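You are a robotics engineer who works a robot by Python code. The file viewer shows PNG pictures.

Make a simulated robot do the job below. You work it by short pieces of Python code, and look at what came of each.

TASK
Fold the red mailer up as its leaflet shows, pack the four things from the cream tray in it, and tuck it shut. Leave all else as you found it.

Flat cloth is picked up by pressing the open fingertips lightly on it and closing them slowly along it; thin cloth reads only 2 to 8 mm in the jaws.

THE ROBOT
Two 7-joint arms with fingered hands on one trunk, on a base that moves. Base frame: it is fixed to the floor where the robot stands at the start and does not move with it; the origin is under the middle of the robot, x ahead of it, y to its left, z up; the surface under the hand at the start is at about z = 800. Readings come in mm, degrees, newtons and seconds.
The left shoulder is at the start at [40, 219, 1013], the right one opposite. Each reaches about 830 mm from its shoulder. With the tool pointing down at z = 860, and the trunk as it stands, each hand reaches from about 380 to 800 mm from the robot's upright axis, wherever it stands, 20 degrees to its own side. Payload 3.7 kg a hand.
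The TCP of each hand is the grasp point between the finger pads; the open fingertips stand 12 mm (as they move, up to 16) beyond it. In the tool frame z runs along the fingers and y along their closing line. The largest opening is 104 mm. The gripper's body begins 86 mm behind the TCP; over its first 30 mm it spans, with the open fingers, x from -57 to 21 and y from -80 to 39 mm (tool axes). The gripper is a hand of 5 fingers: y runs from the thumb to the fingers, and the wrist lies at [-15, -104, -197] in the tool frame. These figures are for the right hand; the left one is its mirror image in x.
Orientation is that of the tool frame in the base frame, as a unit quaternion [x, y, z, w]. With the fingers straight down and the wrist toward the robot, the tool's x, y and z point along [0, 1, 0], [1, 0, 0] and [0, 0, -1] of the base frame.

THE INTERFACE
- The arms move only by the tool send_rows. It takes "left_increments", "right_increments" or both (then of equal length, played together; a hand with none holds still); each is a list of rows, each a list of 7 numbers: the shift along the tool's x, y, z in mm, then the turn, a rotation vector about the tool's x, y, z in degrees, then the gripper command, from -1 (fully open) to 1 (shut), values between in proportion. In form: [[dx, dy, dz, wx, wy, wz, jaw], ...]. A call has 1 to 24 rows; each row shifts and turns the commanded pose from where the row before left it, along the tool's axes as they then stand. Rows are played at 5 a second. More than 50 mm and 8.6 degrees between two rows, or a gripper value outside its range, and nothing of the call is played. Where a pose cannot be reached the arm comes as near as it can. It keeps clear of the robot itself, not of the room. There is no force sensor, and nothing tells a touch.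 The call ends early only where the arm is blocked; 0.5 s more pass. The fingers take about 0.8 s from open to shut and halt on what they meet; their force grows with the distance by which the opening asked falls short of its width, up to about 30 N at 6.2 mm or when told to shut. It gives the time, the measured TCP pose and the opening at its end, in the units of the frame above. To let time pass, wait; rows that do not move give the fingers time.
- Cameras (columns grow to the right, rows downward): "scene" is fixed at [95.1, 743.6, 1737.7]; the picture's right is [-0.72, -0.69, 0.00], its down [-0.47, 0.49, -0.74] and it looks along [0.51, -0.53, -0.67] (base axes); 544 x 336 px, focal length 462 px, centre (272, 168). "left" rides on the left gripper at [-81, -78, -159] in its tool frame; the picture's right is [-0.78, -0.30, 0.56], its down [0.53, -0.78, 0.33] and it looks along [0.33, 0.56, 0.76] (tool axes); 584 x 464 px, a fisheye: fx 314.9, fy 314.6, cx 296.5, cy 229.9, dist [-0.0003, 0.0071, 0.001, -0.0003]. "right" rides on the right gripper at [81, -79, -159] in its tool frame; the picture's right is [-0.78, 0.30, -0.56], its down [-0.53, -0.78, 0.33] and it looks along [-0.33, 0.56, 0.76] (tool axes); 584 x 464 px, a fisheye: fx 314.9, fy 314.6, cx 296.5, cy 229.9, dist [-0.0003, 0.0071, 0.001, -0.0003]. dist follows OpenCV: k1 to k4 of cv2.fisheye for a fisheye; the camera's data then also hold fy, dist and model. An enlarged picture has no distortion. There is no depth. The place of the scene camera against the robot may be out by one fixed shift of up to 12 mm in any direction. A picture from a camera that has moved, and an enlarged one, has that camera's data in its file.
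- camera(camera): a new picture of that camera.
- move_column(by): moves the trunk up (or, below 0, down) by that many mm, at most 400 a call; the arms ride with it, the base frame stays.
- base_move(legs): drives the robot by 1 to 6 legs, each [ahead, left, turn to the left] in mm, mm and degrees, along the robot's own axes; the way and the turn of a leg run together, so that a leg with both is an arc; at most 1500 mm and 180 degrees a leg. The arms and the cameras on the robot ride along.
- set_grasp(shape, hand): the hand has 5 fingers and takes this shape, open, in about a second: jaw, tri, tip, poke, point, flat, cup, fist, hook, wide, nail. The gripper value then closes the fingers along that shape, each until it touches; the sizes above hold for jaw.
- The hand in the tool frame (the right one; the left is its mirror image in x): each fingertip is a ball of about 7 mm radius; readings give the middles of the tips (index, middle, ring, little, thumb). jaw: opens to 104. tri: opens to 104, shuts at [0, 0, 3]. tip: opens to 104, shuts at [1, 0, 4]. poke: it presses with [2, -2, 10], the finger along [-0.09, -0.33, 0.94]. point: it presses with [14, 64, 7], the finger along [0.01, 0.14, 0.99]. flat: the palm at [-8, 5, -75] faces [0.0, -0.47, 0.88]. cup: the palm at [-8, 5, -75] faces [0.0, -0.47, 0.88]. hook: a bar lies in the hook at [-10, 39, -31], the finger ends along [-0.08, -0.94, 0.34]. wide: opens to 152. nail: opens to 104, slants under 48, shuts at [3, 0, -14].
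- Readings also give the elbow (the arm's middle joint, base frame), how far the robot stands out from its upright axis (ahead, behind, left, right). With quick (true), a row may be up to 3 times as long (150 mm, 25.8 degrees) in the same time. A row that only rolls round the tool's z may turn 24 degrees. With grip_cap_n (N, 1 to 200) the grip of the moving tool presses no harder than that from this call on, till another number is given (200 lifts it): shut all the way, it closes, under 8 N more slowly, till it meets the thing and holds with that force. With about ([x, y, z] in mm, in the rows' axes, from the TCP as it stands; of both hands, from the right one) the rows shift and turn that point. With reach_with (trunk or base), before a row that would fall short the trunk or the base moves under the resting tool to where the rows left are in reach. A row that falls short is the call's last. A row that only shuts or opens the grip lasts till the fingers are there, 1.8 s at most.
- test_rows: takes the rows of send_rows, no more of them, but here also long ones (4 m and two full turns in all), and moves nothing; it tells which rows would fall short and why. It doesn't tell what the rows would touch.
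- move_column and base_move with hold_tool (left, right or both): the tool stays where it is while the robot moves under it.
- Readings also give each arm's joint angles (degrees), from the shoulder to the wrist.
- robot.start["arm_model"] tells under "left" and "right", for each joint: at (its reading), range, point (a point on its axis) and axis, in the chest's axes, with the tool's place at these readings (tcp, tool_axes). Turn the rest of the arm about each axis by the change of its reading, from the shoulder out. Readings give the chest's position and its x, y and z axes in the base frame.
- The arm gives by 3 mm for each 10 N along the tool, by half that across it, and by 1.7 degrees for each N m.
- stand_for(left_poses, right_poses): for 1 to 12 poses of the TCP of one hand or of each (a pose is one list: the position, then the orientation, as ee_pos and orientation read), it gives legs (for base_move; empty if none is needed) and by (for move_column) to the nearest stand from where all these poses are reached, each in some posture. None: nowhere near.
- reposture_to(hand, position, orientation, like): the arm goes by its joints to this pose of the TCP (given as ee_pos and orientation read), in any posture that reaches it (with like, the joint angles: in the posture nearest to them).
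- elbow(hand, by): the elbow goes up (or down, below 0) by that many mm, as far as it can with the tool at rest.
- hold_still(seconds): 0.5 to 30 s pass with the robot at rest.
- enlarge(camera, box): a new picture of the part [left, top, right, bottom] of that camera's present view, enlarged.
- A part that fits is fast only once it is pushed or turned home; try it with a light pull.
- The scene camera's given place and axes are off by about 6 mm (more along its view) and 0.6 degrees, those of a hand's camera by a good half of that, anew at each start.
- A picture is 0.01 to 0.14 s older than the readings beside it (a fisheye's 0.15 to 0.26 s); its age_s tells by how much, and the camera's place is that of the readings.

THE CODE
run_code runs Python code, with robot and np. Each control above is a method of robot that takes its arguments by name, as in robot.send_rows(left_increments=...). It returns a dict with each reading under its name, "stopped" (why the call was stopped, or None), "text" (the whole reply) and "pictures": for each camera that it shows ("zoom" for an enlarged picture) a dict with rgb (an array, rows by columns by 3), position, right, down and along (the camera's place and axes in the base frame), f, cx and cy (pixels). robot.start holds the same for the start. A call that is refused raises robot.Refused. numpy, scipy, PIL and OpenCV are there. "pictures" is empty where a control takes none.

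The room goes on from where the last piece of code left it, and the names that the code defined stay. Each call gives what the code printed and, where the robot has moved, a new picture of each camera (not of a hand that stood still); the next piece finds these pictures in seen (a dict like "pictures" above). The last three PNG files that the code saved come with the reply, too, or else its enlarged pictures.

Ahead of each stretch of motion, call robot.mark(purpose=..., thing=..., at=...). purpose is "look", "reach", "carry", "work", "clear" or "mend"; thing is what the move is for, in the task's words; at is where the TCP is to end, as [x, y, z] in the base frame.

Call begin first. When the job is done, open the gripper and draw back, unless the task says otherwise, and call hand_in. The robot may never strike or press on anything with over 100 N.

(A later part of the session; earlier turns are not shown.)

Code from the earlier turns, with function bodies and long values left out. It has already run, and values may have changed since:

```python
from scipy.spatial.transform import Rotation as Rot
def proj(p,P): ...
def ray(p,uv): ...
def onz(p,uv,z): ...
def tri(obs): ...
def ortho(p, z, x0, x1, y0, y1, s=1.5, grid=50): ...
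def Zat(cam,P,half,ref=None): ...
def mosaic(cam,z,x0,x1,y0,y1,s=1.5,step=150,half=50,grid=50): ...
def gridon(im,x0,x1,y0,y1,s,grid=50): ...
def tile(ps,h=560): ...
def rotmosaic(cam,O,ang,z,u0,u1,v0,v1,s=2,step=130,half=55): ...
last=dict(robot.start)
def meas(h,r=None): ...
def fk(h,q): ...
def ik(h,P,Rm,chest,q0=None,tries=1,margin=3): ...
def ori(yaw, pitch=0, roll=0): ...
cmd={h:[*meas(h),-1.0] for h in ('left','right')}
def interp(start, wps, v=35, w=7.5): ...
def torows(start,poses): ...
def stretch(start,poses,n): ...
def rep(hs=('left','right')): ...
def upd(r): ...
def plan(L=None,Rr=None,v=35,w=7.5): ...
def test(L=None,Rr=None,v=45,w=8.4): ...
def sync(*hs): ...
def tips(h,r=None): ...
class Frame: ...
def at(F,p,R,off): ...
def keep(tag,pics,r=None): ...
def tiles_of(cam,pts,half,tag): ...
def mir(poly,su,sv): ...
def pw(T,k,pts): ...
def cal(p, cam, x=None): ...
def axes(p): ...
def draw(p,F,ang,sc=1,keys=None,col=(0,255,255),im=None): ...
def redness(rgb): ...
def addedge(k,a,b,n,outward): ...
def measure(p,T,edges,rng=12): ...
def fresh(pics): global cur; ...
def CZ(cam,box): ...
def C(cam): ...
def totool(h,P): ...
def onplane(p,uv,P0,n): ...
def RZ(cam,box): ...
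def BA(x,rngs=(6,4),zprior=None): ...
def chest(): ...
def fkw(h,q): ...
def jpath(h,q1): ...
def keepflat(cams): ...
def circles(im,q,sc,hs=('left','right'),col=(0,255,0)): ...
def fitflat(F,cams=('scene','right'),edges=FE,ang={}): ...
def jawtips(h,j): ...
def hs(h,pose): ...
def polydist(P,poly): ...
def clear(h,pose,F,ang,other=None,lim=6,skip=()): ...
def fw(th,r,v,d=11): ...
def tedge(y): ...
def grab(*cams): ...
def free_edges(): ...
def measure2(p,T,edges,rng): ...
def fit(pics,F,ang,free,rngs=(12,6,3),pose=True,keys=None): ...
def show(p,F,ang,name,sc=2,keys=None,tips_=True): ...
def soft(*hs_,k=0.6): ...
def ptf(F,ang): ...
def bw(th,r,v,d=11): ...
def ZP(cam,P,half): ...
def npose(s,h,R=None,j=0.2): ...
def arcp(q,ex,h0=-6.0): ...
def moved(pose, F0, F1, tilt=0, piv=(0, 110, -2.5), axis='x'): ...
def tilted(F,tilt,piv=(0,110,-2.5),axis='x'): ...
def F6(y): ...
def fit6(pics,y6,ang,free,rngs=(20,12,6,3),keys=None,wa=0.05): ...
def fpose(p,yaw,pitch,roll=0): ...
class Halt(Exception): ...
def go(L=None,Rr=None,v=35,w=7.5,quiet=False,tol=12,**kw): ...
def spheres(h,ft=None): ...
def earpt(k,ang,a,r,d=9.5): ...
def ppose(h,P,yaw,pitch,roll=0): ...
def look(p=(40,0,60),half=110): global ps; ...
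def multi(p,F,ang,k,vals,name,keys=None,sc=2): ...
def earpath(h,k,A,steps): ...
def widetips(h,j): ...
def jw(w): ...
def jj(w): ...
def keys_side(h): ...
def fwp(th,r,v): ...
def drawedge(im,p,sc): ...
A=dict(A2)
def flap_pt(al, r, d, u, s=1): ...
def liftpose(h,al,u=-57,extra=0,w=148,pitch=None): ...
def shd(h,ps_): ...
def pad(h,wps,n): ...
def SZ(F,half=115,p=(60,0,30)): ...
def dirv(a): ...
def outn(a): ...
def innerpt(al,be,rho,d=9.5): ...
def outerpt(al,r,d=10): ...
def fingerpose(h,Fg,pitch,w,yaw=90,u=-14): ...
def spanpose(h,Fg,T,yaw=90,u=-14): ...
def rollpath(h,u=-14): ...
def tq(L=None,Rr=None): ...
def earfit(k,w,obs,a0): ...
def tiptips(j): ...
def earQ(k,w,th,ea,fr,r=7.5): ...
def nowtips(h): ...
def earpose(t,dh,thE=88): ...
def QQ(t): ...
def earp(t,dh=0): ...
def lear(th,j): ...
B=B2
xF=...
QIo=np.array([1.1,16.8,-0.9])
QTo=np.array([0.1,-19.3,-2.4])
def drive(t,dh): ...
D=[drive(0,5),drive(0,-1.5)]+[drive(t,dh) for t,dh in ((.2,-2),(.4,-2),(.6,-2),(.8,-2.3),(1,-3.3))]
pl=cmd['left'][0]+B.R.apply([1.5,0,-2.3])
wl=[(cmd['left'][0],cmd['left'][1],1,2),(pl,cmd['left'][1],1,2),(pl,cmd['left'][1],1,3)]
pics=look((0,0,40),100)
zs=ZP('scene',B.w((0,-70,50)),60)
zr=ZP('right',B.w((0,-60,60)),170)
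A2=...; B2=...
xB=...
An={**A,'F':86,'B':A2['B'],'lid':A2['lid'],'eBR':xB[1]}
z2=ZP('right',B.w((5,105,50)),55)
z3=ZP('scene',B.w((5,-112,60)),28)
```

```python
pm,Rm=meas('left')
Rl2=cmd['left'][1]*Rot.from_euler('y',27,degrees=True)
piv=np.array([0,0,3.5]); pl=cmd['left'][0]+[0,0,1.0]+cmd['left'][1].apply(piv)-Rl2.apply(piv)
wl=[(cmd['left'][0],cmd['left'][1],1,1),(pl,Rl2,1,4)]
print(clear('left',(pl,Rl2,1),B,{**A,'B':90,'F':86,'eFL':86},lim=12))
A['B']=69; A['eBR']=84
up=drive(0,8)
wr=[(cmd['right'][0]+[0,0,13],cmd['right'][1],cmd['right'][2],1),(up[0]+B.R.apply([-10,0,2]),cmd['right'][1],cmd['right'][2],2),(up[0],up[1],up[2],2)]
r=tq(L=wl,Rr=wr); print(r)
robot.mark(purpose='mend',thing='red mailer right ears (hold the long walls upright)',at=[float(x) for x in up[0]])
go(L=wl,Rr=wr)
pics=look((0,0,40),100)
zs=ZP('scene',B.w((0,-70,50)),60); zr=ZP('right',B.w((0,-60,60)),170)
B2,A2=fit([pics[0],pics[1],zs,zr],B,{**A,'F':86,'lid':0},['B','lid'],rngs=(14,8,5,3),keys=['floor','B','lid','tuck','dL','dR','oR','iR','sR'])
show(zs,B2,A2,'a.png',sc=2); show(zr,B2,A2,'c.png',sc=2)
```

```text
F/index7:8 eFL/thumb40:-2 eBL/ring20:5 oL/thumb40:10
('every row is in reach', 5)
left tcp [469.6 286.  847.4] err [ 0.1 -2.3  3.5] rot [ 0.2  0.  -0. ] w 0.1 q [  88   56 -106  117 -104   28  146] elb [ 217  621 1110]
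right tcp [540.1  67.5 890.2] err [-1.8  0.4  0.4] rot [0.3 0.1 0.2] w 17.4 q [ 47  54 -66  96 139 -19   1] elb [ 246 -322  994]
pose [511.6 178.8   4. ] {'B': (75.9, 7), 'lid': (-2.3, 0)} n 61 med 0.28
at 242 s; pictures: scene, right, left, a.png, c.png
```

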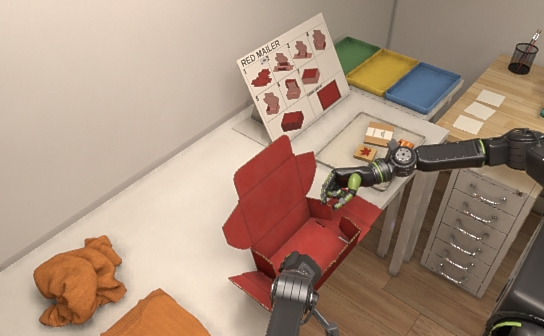

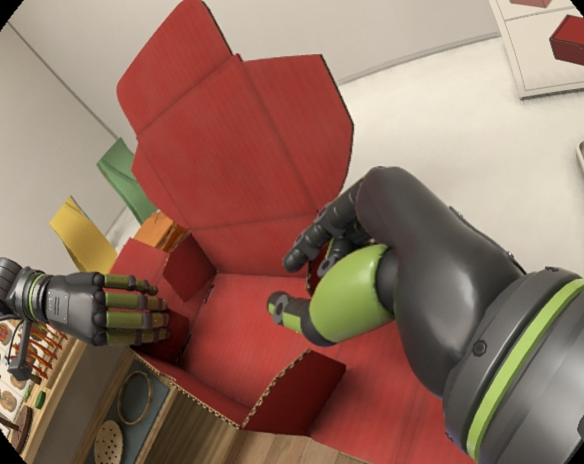

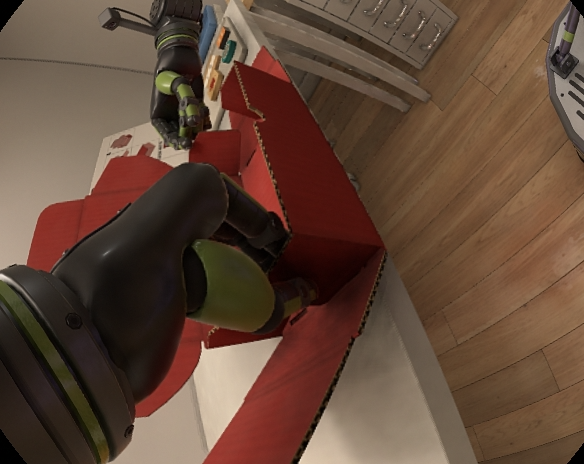

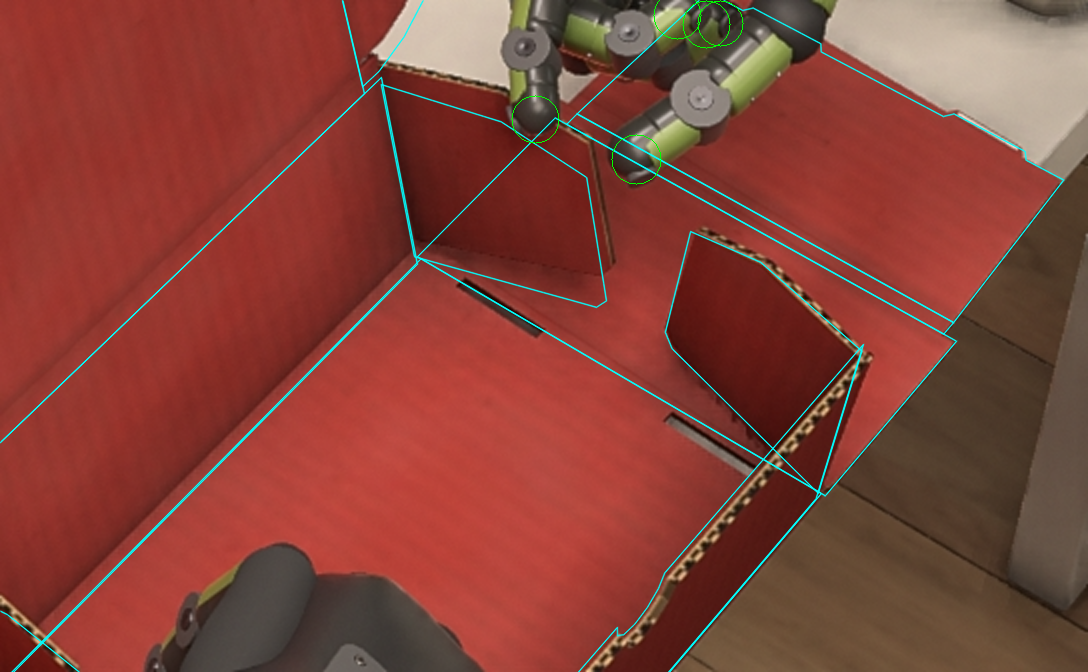

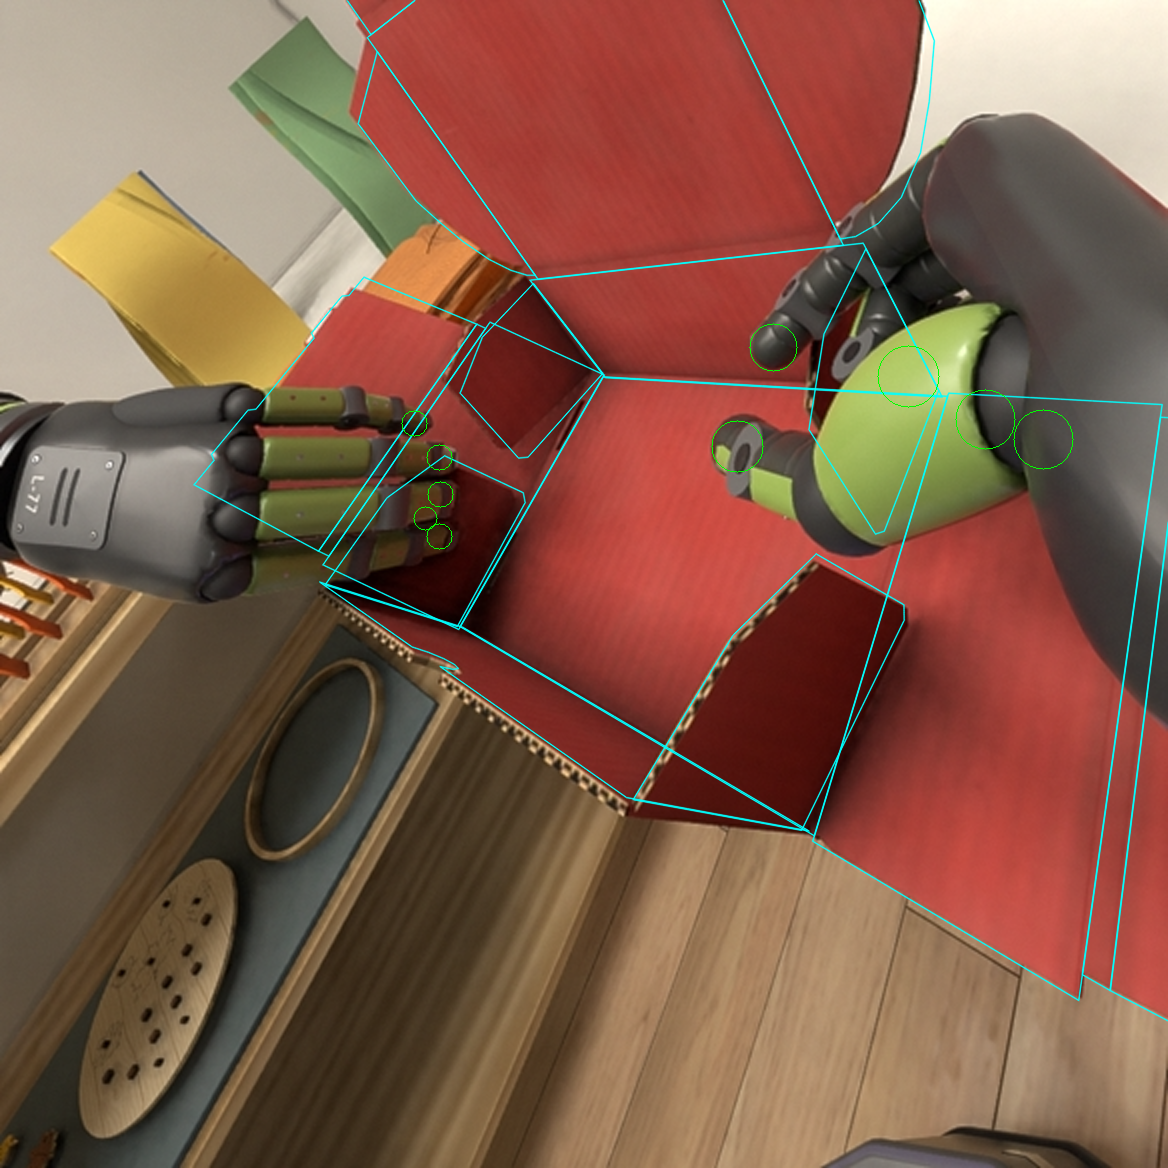

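```python
B6,A6=fit6([pics[0],pics[1],pics[2],zs,zr],[510,180,805,4.5,-2.5,0],{**A,'F':86,'B':71,'lid':0},['B','lid','oL'],rngs=(14,8,5,3),keys=['floor','B','lid','tuck','dL','dR','oR','iR','sR','oL','iL'])
Bs=B; B=B6
xF=earfit('eFR','F',[(zs,(-123,-174.3),(702,230)),(zs,(-136,-148.5),(768,262)),(zs,(-138.7,-109),(866,357)),(zr,(-138.7,-109),(637,808)),(zr,(-136,-148.5),(737,640)),(zr,(-123,-174.3),(815,564))],[85,76])
xB=earfit('eBR','B',[(zs,(123,-174.3),(590,140)),(zs,(138.7,-109),(378,62)),(zs,(76.5,-174.3),(614,262))],[70,80])
A6.update({'F':xF[0],'eFR':xF[1],'eBR':xB[1]})
show(zs,B6,A6,'a.png',sc=2); show(zr,B6,A6,'c.png',sc=2); B=Bs
```

```text
pose [511.5 178.9 806.2   4.1  -3.3  -0. ] {'B': (71.2, 13), 'lid': (-1.2, 1), 'oL': (45.8, 14)} n 181 med 0.31
eFR [88.2 74.7] [-1.7 -0.6  0.1 -0.1  0.8 -1.9 -0.9  0.6 -1.   1.9  2.1 -1.8]
eBR [70.4 79.7] [ 0.2 -0.8 -0.8  0.4  0.7  1.3]
at 242 s; pictures: a.png, c.png
```

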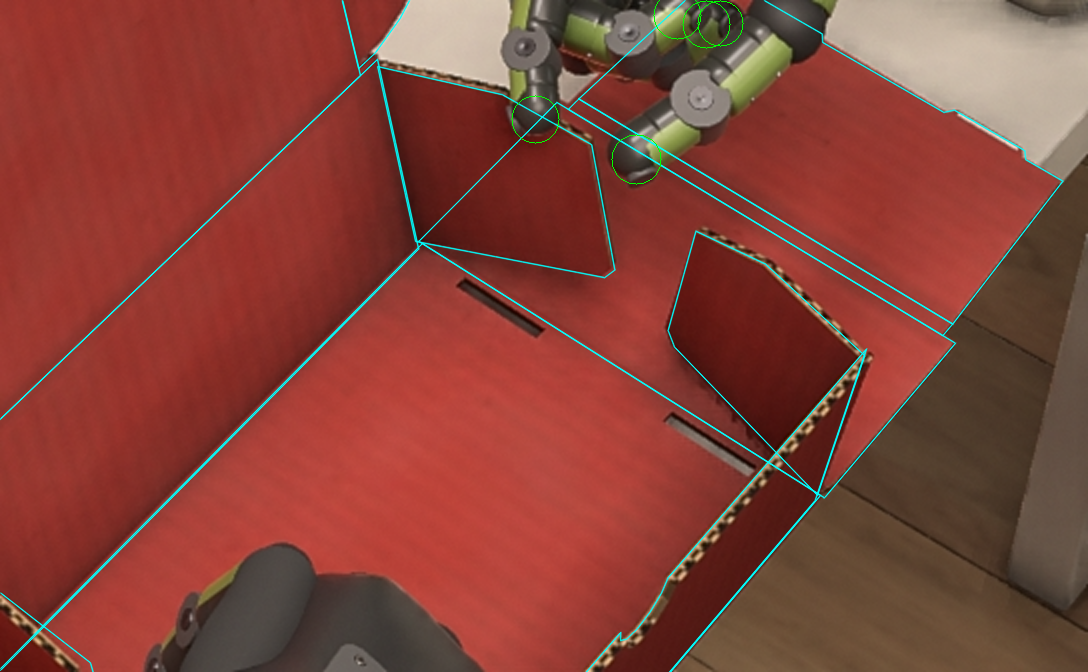

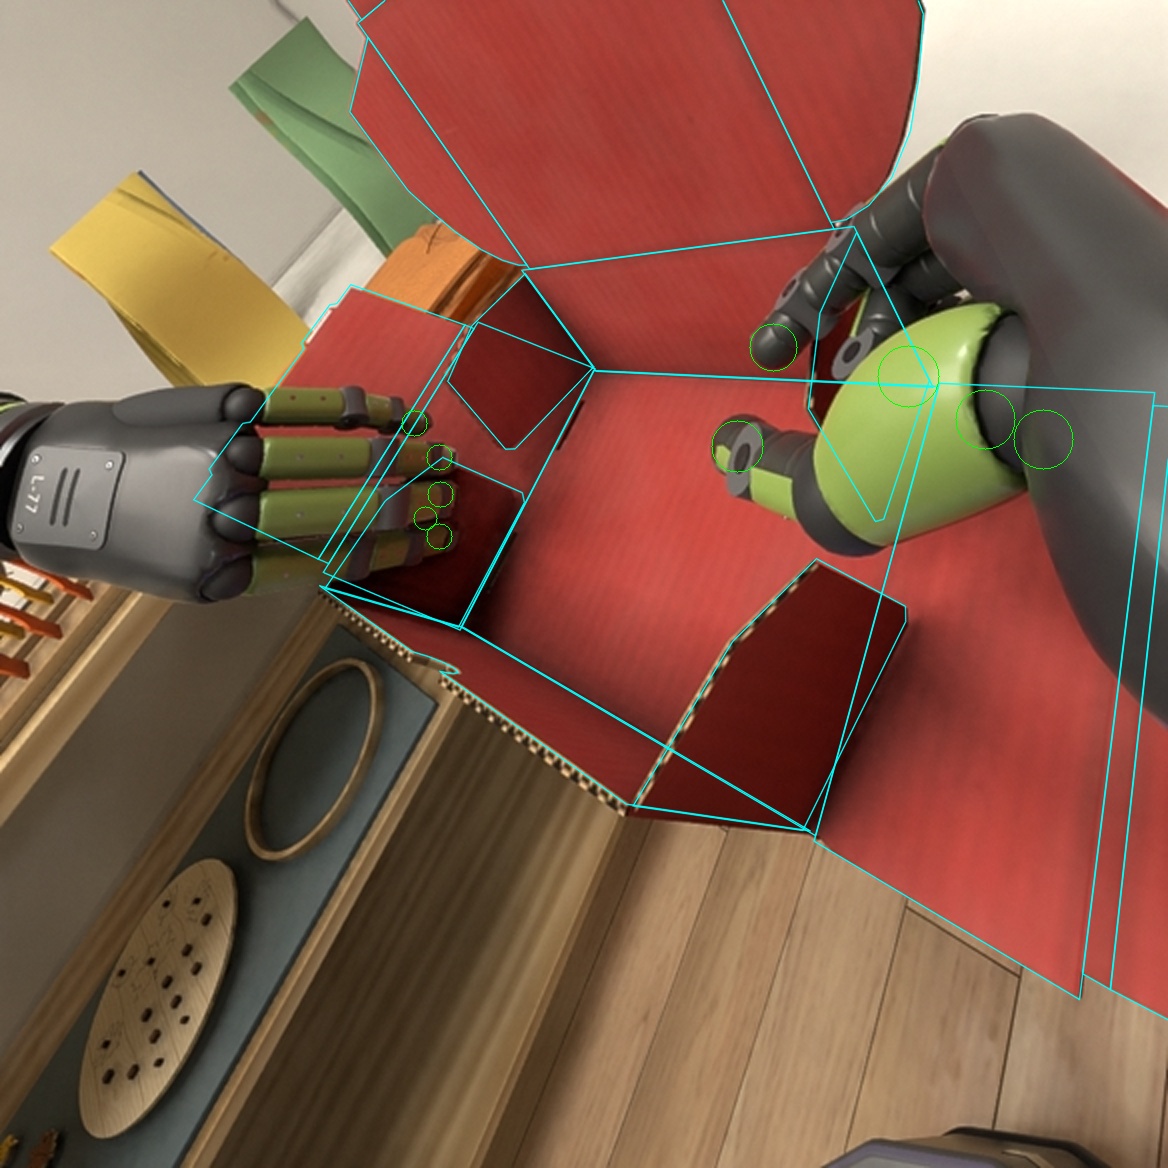

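```python
B=Frame(511.5,178.9,803.1,4.1)
A.update({'F':86,'B':71,'eBR':79.7,'eFR':74.7,'lid':-0.5,'oL':47})
def drive(t,dh):
    th=71+17.8*t; Q=earQ('eBR','B',th,79.7+1*t,0.55-0.08*t,r=7)
    tl=-3.3*max(0,1-t/0.25); pv=np.array([-48,0,-2.5]); Q=pv+Rot.from_euler('y',tl,degrees=True).apply(Q-pv)
    R=B.ori(7,0,72); return (at(B,Q+[0,0,dh],R,QIo),R,cmd['right'][2],1)
print(B.b(cmd['right'][0]),B.b(drive(0,0)[0]))
D=[drive(0,3),drive(0,-1)]+[drive(t,dh) for t,dh in ((.12,-1.5),(.25,-2),(.45,-2),(.65,-2),(.85,-2.3),(1,-3.0))]
print(B.b(D[-1][0]+D[-1][1].apply(QTo)),earQ('eFR','F',88,A['eFR'],0.5,r=7))
Rl3=cmd['left'][1]*Rot.from_euler('y',-3,degrees=True); pl=cmd['left'][0]+cmd['left'][1].apply(piv)-Rl3.apply(piv)+B.R.apply([2,0,0])
wl=[(cmd['left'][0],cmd['left'][1],1,2),(pl,Rl3,1,2),(pl,Rl3,1,4)]
robot.mark(purpose='work',thing='red mailer right ears (hold the long walls upright)',at=[float(x) for x in D[-1][0]])
go(L=wl,Rr=D)
print(np.round([B.b(x) for x in tips('right')[[0,4]]],1))
pics=look((0,0,40),100)
zs=ZP('scene',B.w((0,-70,50)),60); zr=ZP('right',B.w((0,-60,60)),170)
B6,A6=fit6([pics[0],pics[1],pics[2],zs,zr],[*B.o,B.yaw,0,0],{**A,'F':88,'B':87,'lid':0},['B','lid','oL'],rngs=(14,8,5,3),keys=['floor','B','lid','tuck','dL','dR','oR','iR','sR','oL','iL'])
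show(zs,B6,A6,'a.png',sc=2); show(zr,B6,A6,'c.png',sc=2)
```

```text
[  22.4 -113.7   86.7] [  16.2 -120.2   82.3]
[ -18.7 -123.5   63. ] [ -18.4 -123.1   66.8]
left tcp [471.  286.  845.8] err [-0.6 -2.4  1.8] rot [ 0.1  0.2 -0. ] w 0.1 q [  88   55 -106  114  -96   29  141] elb [ 222  615 1113]
right tcp [518.1  60.4 868.8] err [-2.1  0.1  3.5] rot [ 0.4 -0.  -0.1] w 15.5 q [ 40  55 -61  97 140 -21  -4] elb [ 226 -322  975]
[[  11.4 -113.3   63.9]
 [ -14.6 -118.2   66.8]]
pose [511.8 180.4 801.5   4.1  -0.2   0.4] {'B': (83.7, 17), 'lid': (-0.2, 0), 'oL': (46.3, 15)} n 230 med 0.37
at 244 s; pictures: scene, right, left, a.png, c.png
```

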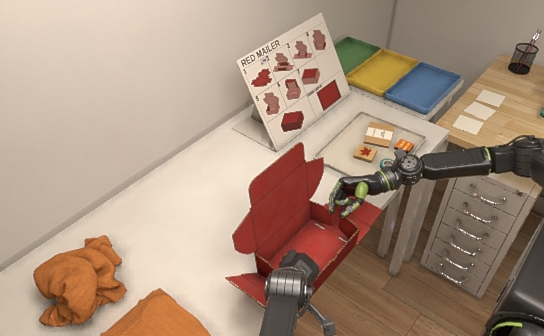

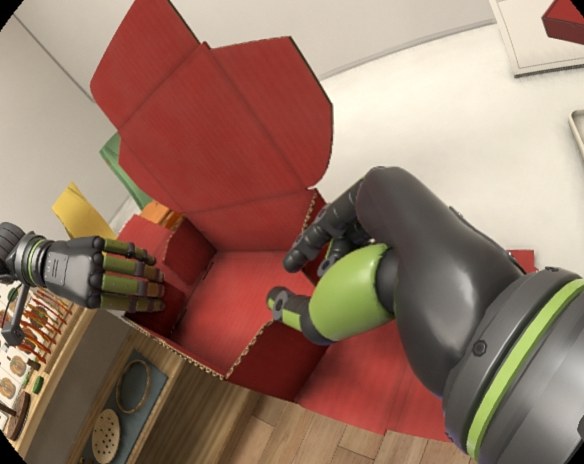

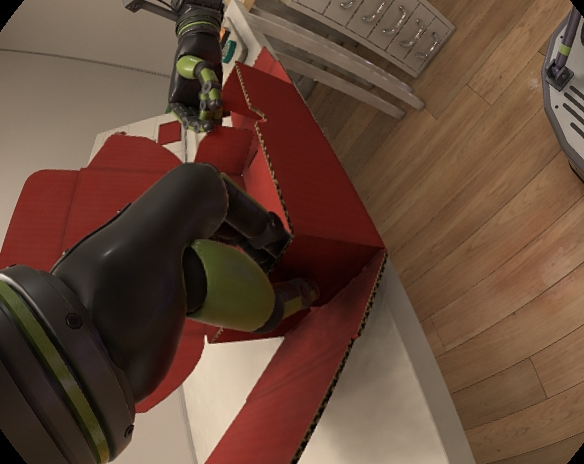

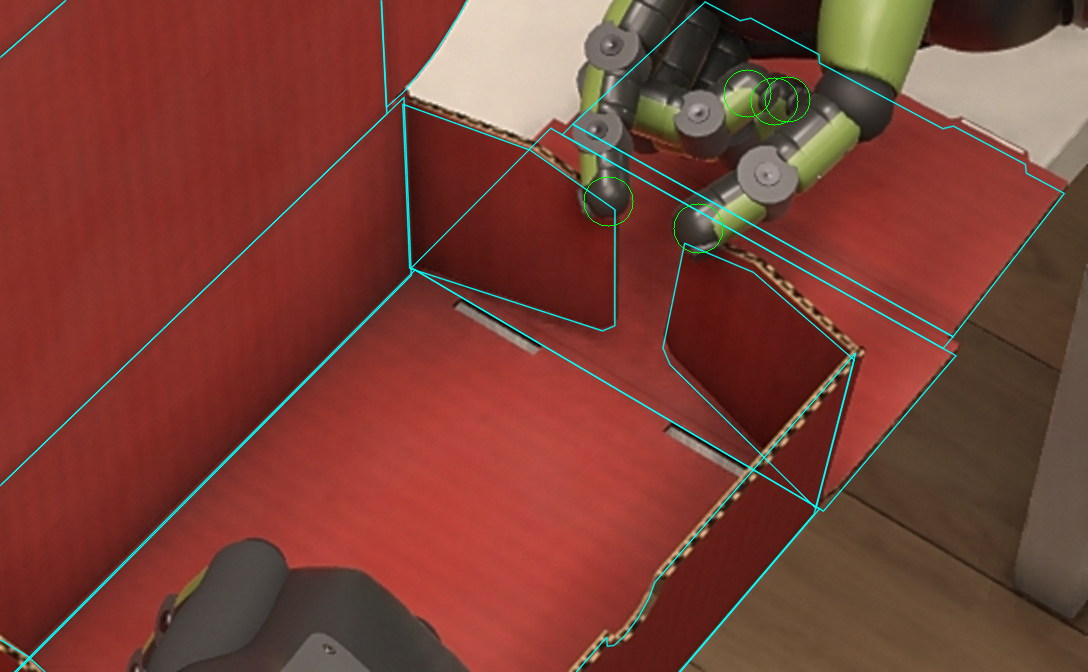

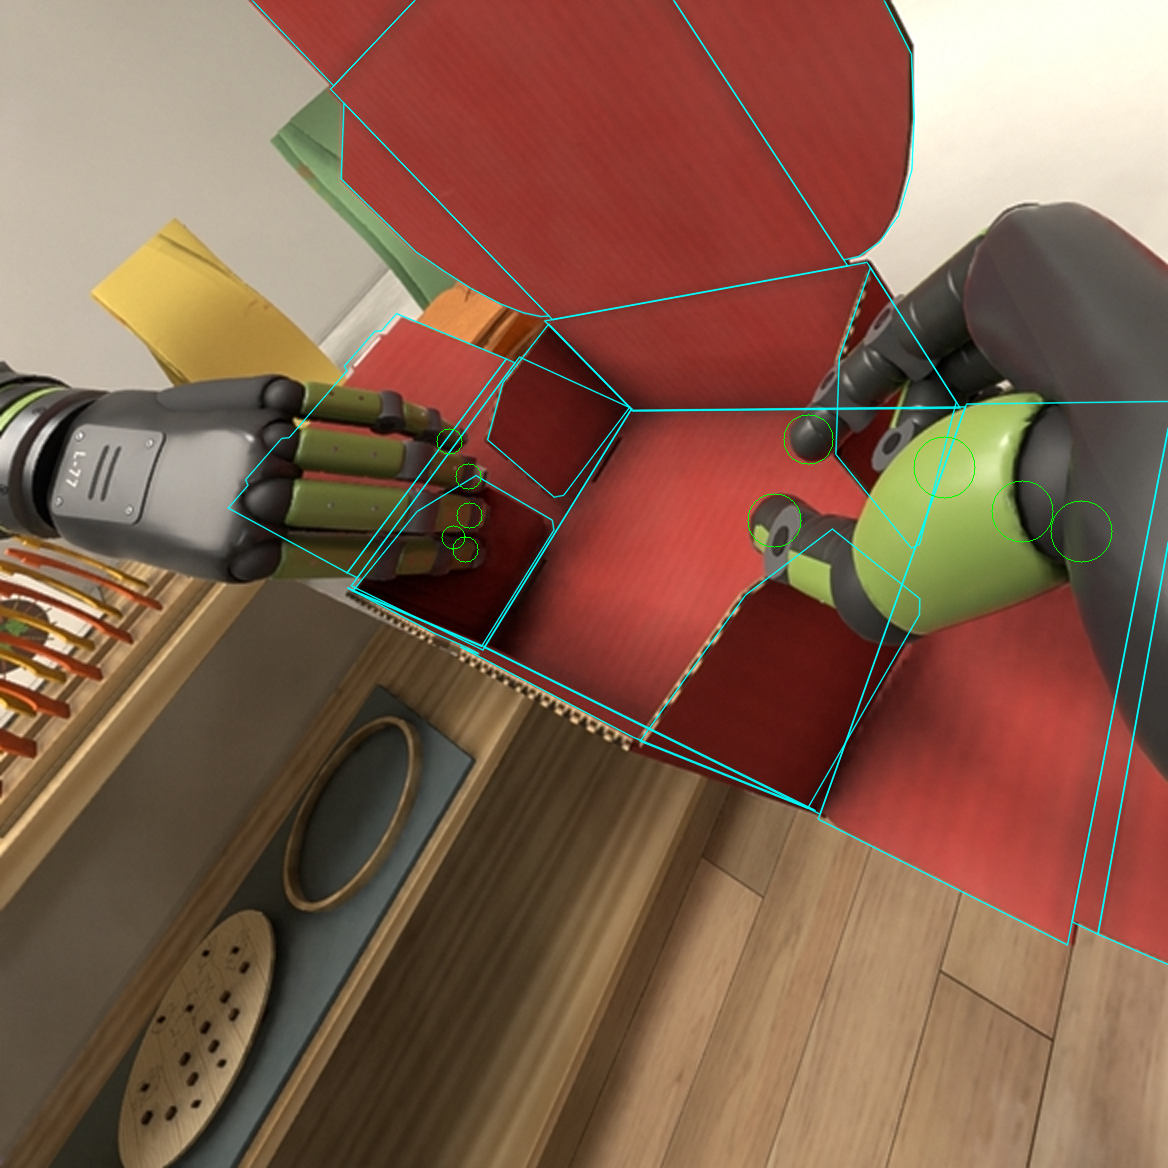

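```python
B=Frame(511.7,179.6,803.1,4.1)
A.update({'F':87,'B':84,'lid':-0.2,'oL':47,'eFL':88,'eBL':92})
WR=52
def spanfix(h,al,be,rho,u=-16,w=WR):
    Fg=innerpt(al,be,rho); rs=np.linspace(25,72,95); ds=np.array([np.linalg.norm(outerpt(al,r)-Fg) for r in rs])
    ok=np.abs(ds-(w+15)); i=np.argmin(ok+ (0.02*np.abs(rs-45)))
    T=outerpt(al,rs[i]); d=Fg-T; pitch=np.degrees(np.arctan2(d[1],-d[0]))
    Fg2=T+d/np.linalg.norm(d)*(w+15)
    return fingerpose(h,Fg2,pitch,w,90,u),(rs[i],ds[i],pitch)
def rollA(h,u=-16):
    return [fingerpose(h,innerpt(50,2,61),53,WR,yaw=70,u=u),fingerpose(h,innerpt(60,16,55),54,WR,yaw=76,u=u),fingerpose(h,innerpt(70,40,50),55,WR,yaw=83,u=u),spanfix(h,80,66,46,u)[0]]
SB=[(85,82,46),(88,98,48),(89.5,114,52),(90,128,57)]
def rollB(h,u=-16): return [spanfix(h,*s,u)[0] for s in SB]
pre=fingerpose('left',innerpt(46,0,62,d=22),52,WR,yaw=68,u=-18)
cb=B.b(cmd['left'][0])
wl=[(cmd['left'][0],cmd['left'][1],jw(26),1),(B.w(cb+[-14,0,48]),B.ori(-90,3,22),jw(28)),(B.w((-46,150,132)),B.ori(-90,10,12),jw(36)),(B.w((-38,228,148)),B.ori(-82,26,5),jw(46)),fingerpose('left',np.array([238,112.]),42,WR,yaw=74,u=-26),pre]
for a in interp(cmd['left'],wl): print(np.round(B.b(a[0])),clear('left',a,B,A,cmd['right'],lim=6))
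for (al,be),a in zip([(50,2),(60,16),(70,40),(80,66)]+[s[:2] for s in SB],rollA('left')+rollB('left')):
    print(al,be,np.round(B.b(a[0])),clear('left',a,B,{**A,'oL':al,'sL':be/2,'iL':be/2},cmd['right'],lim=4))
print([np.round(spanfix('left',*s)[1],1) for s in [(80,66,46)]+SB])
print(tq(L=wl),tq(L=wl+rollA('left')+rollB('left')))
```

```text
[-32. 111.  41.] oL/thumb40:1
[-39. 111.  65.] 
[-46. 111.  89.] 
[-46. 131. 110.] 
[-46. 150. 132.] 
[-43. 176. 137.] 
[-41. 202. 143.] 
[-38. 228. 148.] 
[-35. 240. 130.] 
[-31. 253. 111.] 
[-28. 265.  93.] 
[-24. 256.  77.] 
[-21. 247.  61.] 
50 2 [-18. 228.  77.] iL/index2:-2
60 16 [-16. 194.  94.] iL/index0:0
70 40 [-13. 149.  98.] iL/index0:0
80 66 [-10. 111.  86.] oL/thumb40:0 iL/middle10:-0
85 82 [-10.  99.  80.] oL/thumb40:0 iL/middle10:-0
88 98 [-10.  92.  71.] eFL/thumb40:2 oL/thumb40:0 iL/middle10:-0
89.5 114 [-10.  88.  61.] eFL/thumb40:1 oL/thumb40:-0 iL/middle10:-0
90 128 [-10.  87.  44.] eFL/thumb40:0 oL/thumb40:-0 iL/middle10:-0
[array([61. , 67. , 50.2]), array([58.5, 67. , 35.2]), array([56. , 67. , 21.7]), array([51.5, 67. , 10.1]), array([34.5, 67. , 10.7])]
('every row is in reach', 13) ('every row is in reach', 26)
at 244 s; pictures: scene
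```

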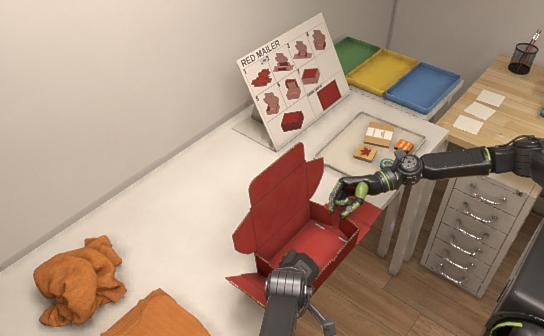

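```python
wl[0]=(cmd['left'][0],cmd['left'][1],jw(20),1)
robot.mark(purpose='reach',thing='red mailer left side wall',at=[float(x) for x in pre[0]])
go(L=wl)
rep(['right'])
pics=look((0,20,50),105)
zs=ZP('scene',B.w((0,-70,50)),60); zr=ZP('right',B.w((0,-60,60)),170)
B2,A2=fit([pics[0],pics[1],zs],B,A,['B','lid','oL'],rngs=(8,5,3),keys=['floor','B','lid','tuck','dL','dR','oR','iR','sR','oL','iL'])
show(pics[0],B2,A2,'a.png',sc=2); show(zr,B2,A2,'c.png',sc=2)
```

```text
left tcp [473.9 421.6 869.1] err [ 0.9 -2.4  4.9] rot [ 0.  -0.2  0.1] w 50.7 q [ 55  69 -84  81   9  58  57] elb [ 132  648 1046]
right tcp [521.7  60.5 870.5] err [1.5 0.2 5.2] rot [ 0.4 -0.1 -0.3] w 16.9 q [ 40  55 -61  97 140 -21  -4] elb [ 227 -326  980]
pose [513.  179.4   3.9] {'B': (82.4, 8), 'lid': (-0.6, 0), 'oL': (45.6, 10)} n 126 med 0.25
at 248 s; pictures: scene, left, a.png, c.png
```

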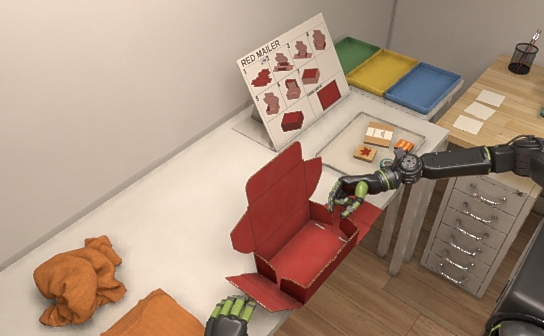

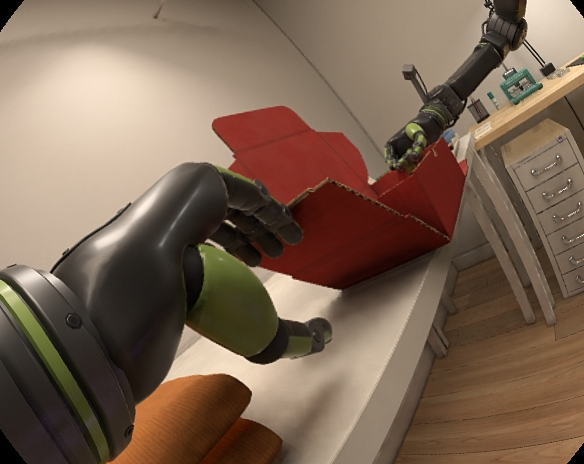

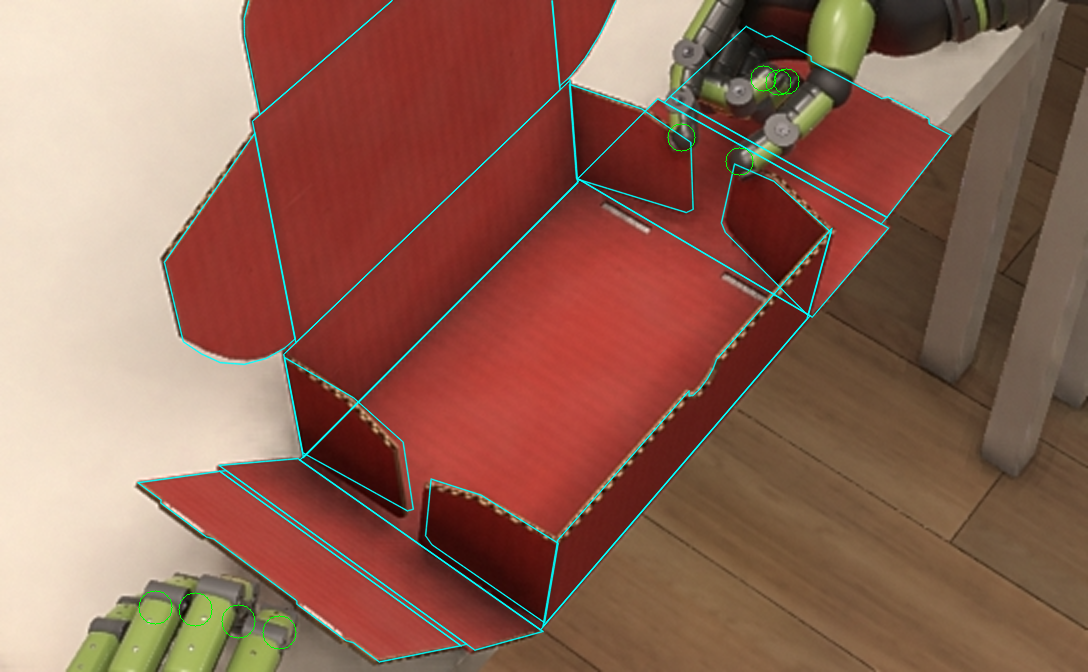

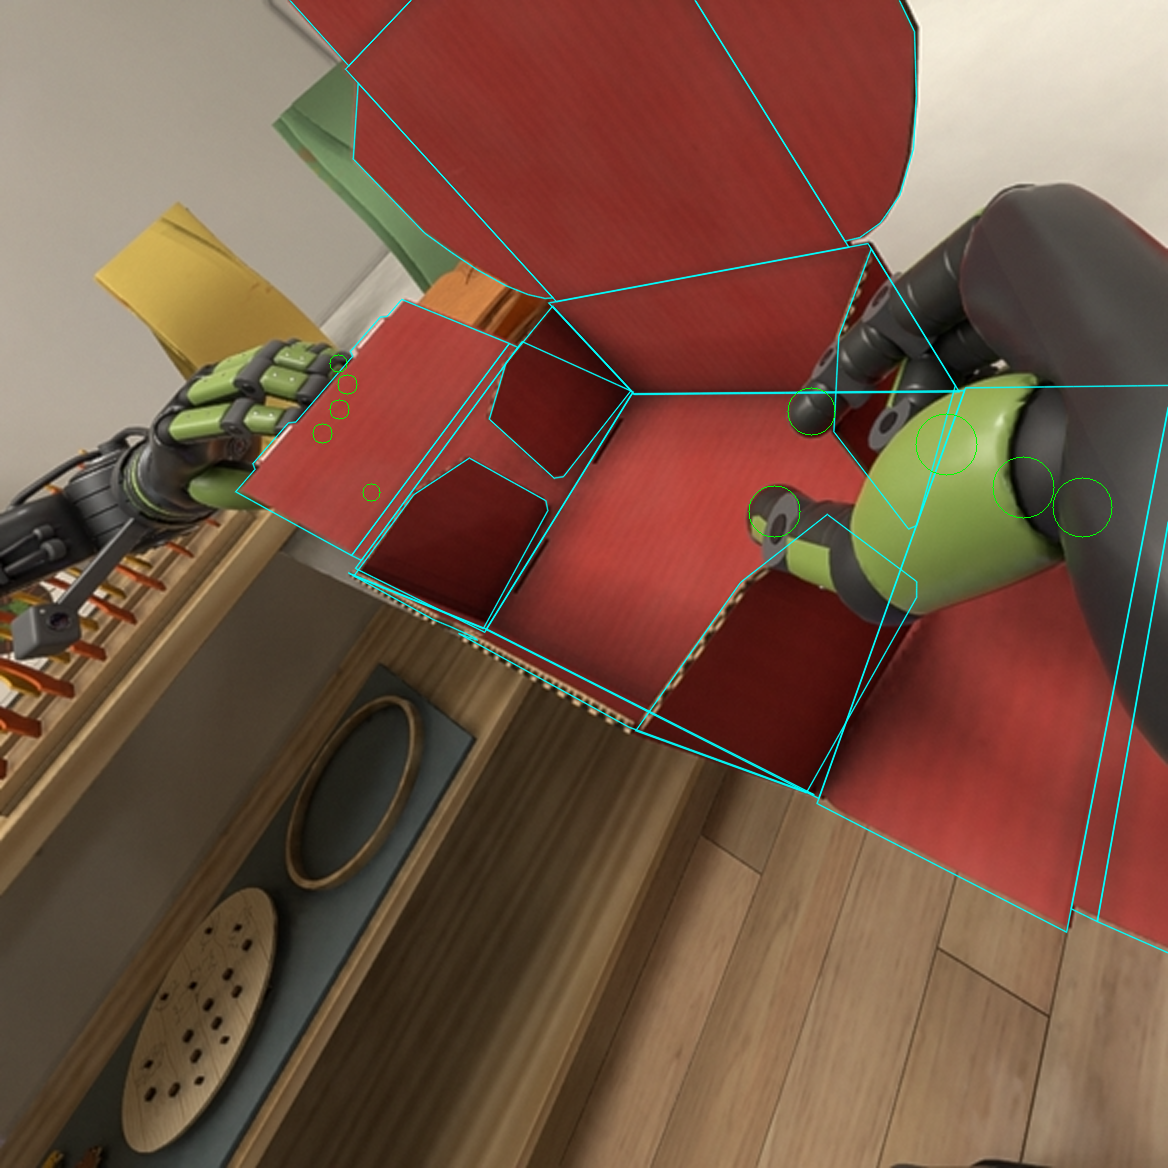

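```python
def cmdoff(h):
    t=nowtips(h); m=cmd[h][0]+cmd[h][1].apply(np.array(last[h+'_fingertips'])); return (t-m).mean(0),np.round(t-m,1)
for h in ('left','right'): print(h,*cmdoff(h))
print(last['chest position'])
```

```text
left [ 1.  -0.4  2.3] [[ 1.1 -0.7  2.5]
 [ 0.6 -1.2  2.7]
 [ 0.5  0.4  1. ]
 [ 1.2  0.   2.4]
 [ 1.6 -0.4  2.9]]
right [-1.  -0.1  0.5] [[-1.4  0.3  0.8]
 [-1.  -0.4  0.8]
 [-0.7  0.   0.4]
 [-1.1 -0.3  0.1]
 [-0.9 -0.3  0.2]]
[20.5, 131.6, 1122.0]
at 248 s; pictures: scene
```

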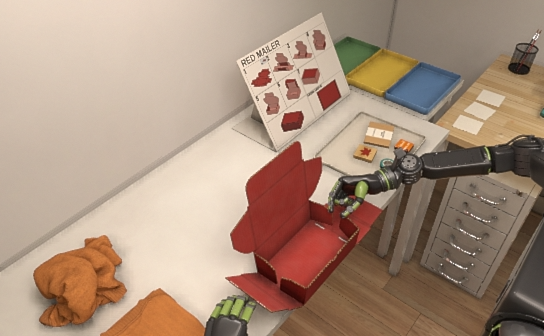

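```python
def resync(*hs_):
    for h in hs_: cmd[h][0]=cmd[h][0]+cmdoff(h)[0]
resync('left','right')
B=Frame(512.5,179.6,803.1,4.0); A.update({'B':83,'F':86.5})
WA=rollA('left')
robot.mark(purpose='work',thing='red mailer left side wall (raise and roll over the ears)',at=[float(x) for x in WA[-1][0]])
go(L=WA,v=22)
print(np.round([B.b(x) for x in tips('left')],1))
pics=look((0,20,50),105)
zr=ZP('right',B.w((0,90,70)),110)
An={**A,'oL':80,'sL':33,'iL':33}
show(pics[0],B,An,'a.png',sc=2); show(pics[2],B,An,'b.png',sc=2); show(zr,B,An,'c.png',sc=2)
```

```text
left tcp [493.1 289.6 889. ] err [-1.7 -0.4 -0.5] rot [0.1 0.  0. ] w 50.9 q [ 67  50 -88  75  -5  64  70] elb [ 230  599 1036]
[[-18.6  87.2 109.2]
 [ -1.   87.2 108.4]
 [ 16.4  89.3 112. ]
 [ 29.8  97.4 120.8]
 [-12.3 130.6  57.5]]
at 251 s; pictures: scene, left, a.png, b.png, c.png
```

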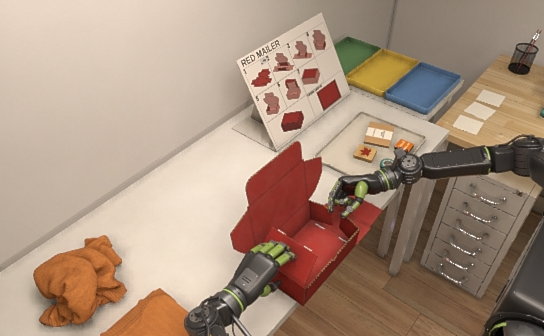

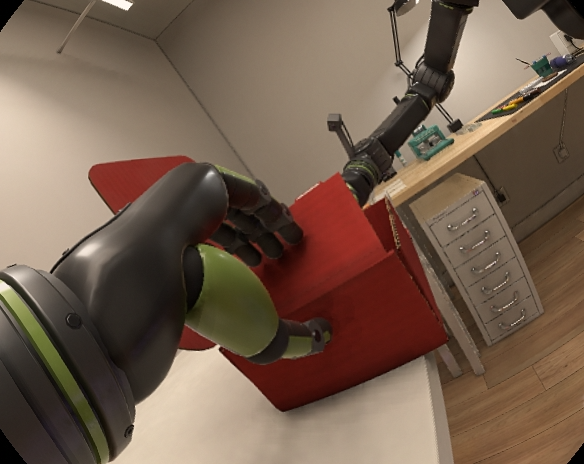

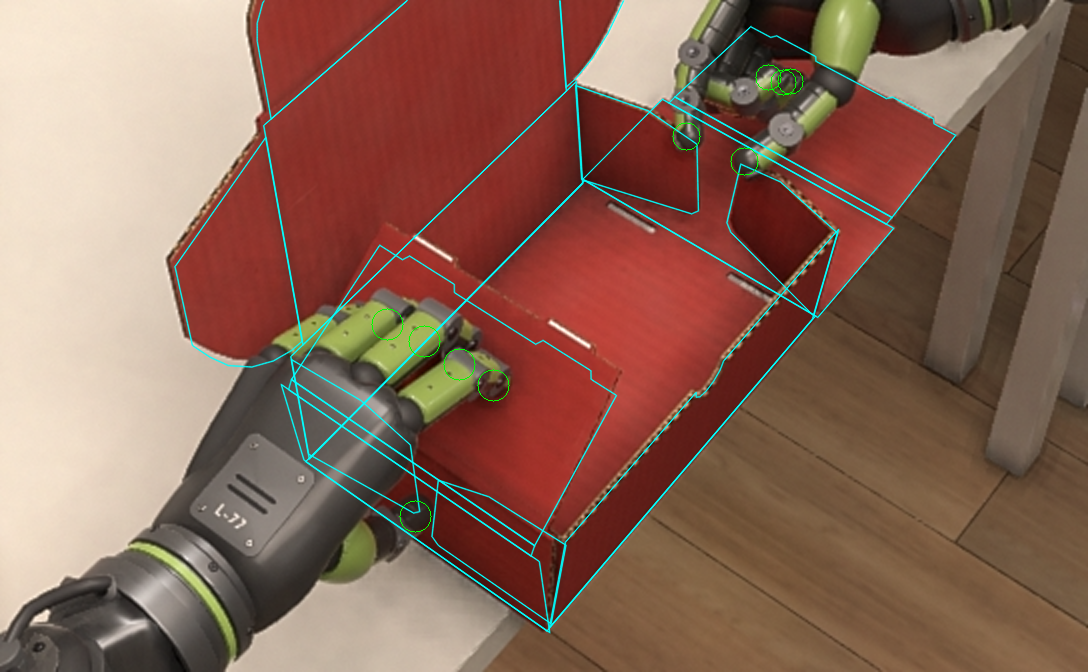

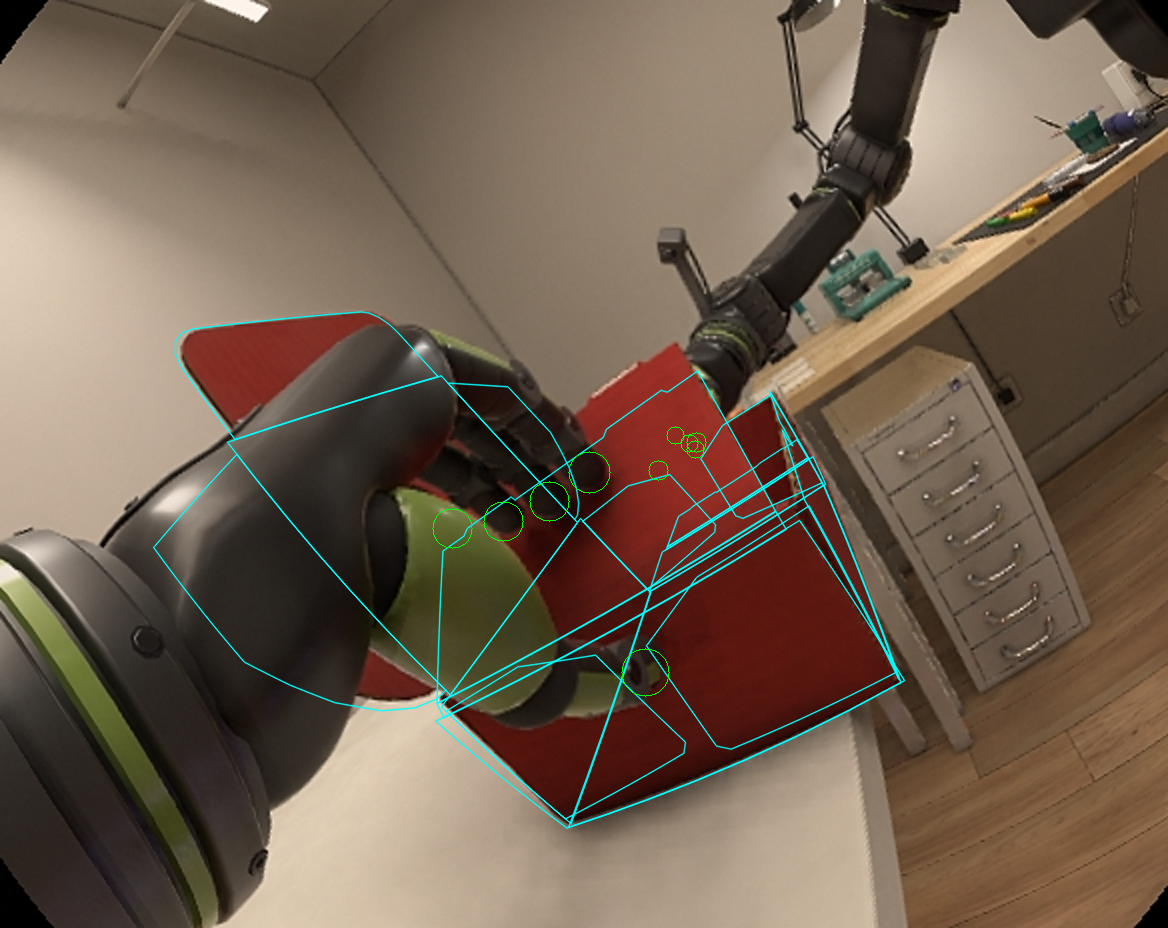

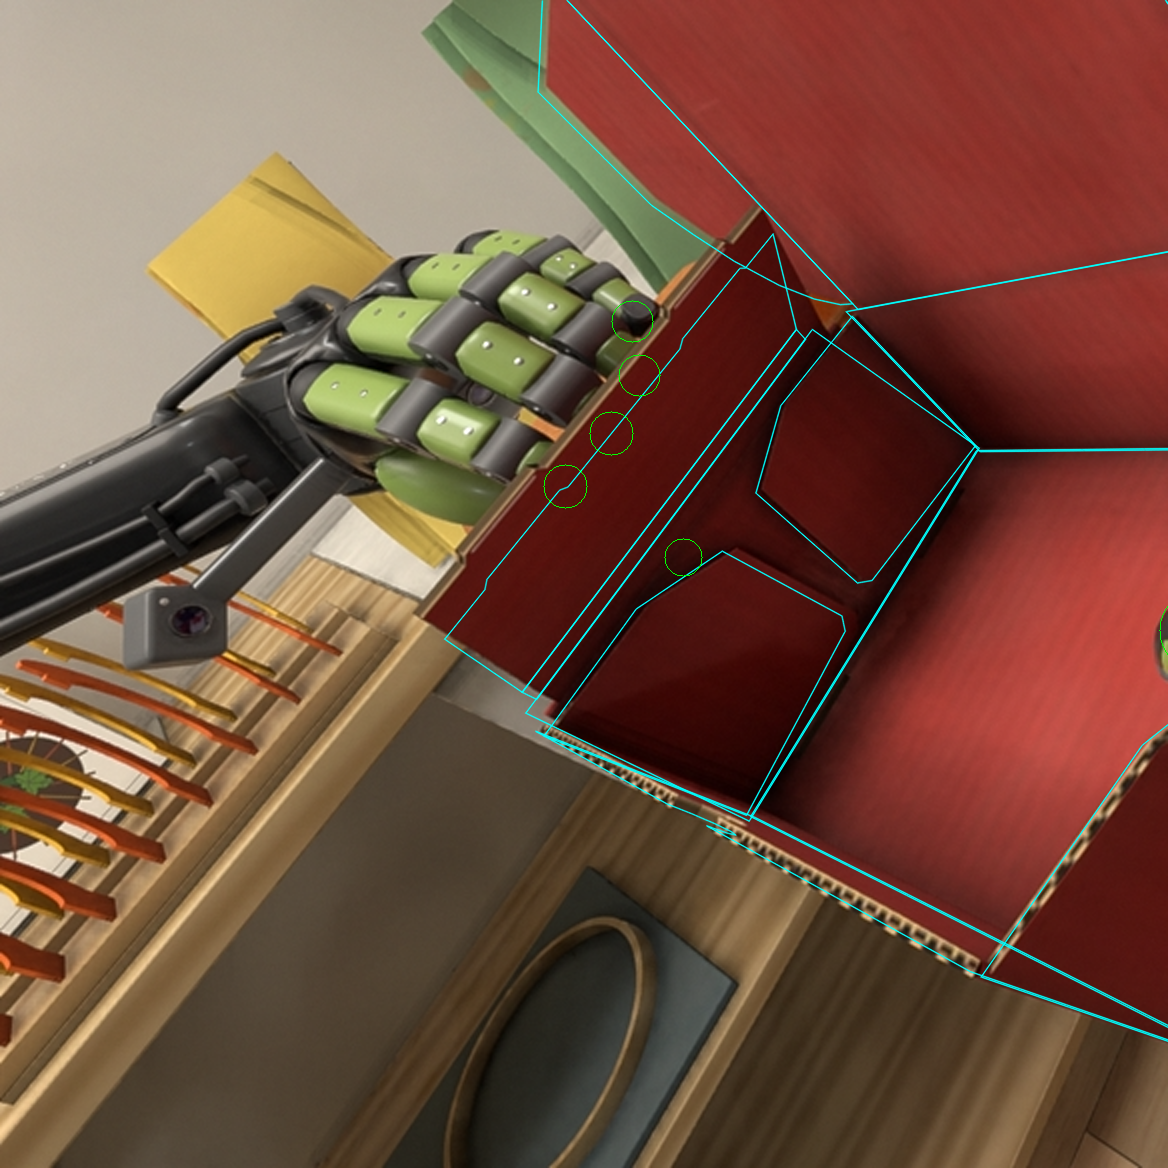

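```python
def thumbpose(h,al,r,pitch,w=WR,u=-16,d=10):
    T=outerpt(al,r,d); Fg=T+(w+15)*np.array([-np.cos(np.radians(pitch)),np.sin(np.radians(pitch))]); return fingerpose(h,Fg,pitch,w,90,u)
WB=[thumbpose('left',86,59,44),thumbpose('left',88,58,32),thumbpose('left',89,56,20),thumbpose('left',89.5,52,9),thumbpose('left',90,46,-1)]
for a in WB: print(np.round(B.b(a[0]),1),np.round(B.b(a[0]+a[1].apply(widetips('left',a[2])[1]))[1:],1))
r=tq(L=WB); print(r)
robot.mark(purpose='work',thing='red mailer left inner wall',at=[float(x) for x in WB[-1][0]])
go(L=WB,v=18,w=6.5)
print(np.round([B.b(x) for x in tips('left')],1))
pics=look((0,20,50),105)
zr=ZP('right',B.w((0,90,50)),110)
An={**A,'oL':90,'sL':62,'iL':62}
show(pics[0],B,An,'a.png',sc=2); show(pics[2],B,An,'b.png',sc=2); show(zr,B,An,'c.png',sc=2)
```

```text
[-10. 102.  84.] [ 75.5 104. ]
[-10.   95.   78.3] [64.9 92.4]
[-10.   90.2  70.4] [57.8 78. ]
[-10.   87.4  60.4] [54.2 61.6]
[-10.   85.9  48.6] [53. 44.]
('every row is in reach', 9)
left tcp [495.4 261.9 851.4] err [-1.1 -2.7 -0.3] rot [ 0.2 -0.3 -0.2] w 52.8 q [ 103   35 -123   89  -43   42  117] elb [ 295  540 1172]
[[-18.3  50.5  43.3]
 [ -0.9  49.4  43.5]
 [ 16.7  49.2  47.8]
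 [ 30.   47.3  59.7]
 [-11.1 118.5  45.6]]
at 253 s; pictures: scene, left, a.png, b.png, c.png
```

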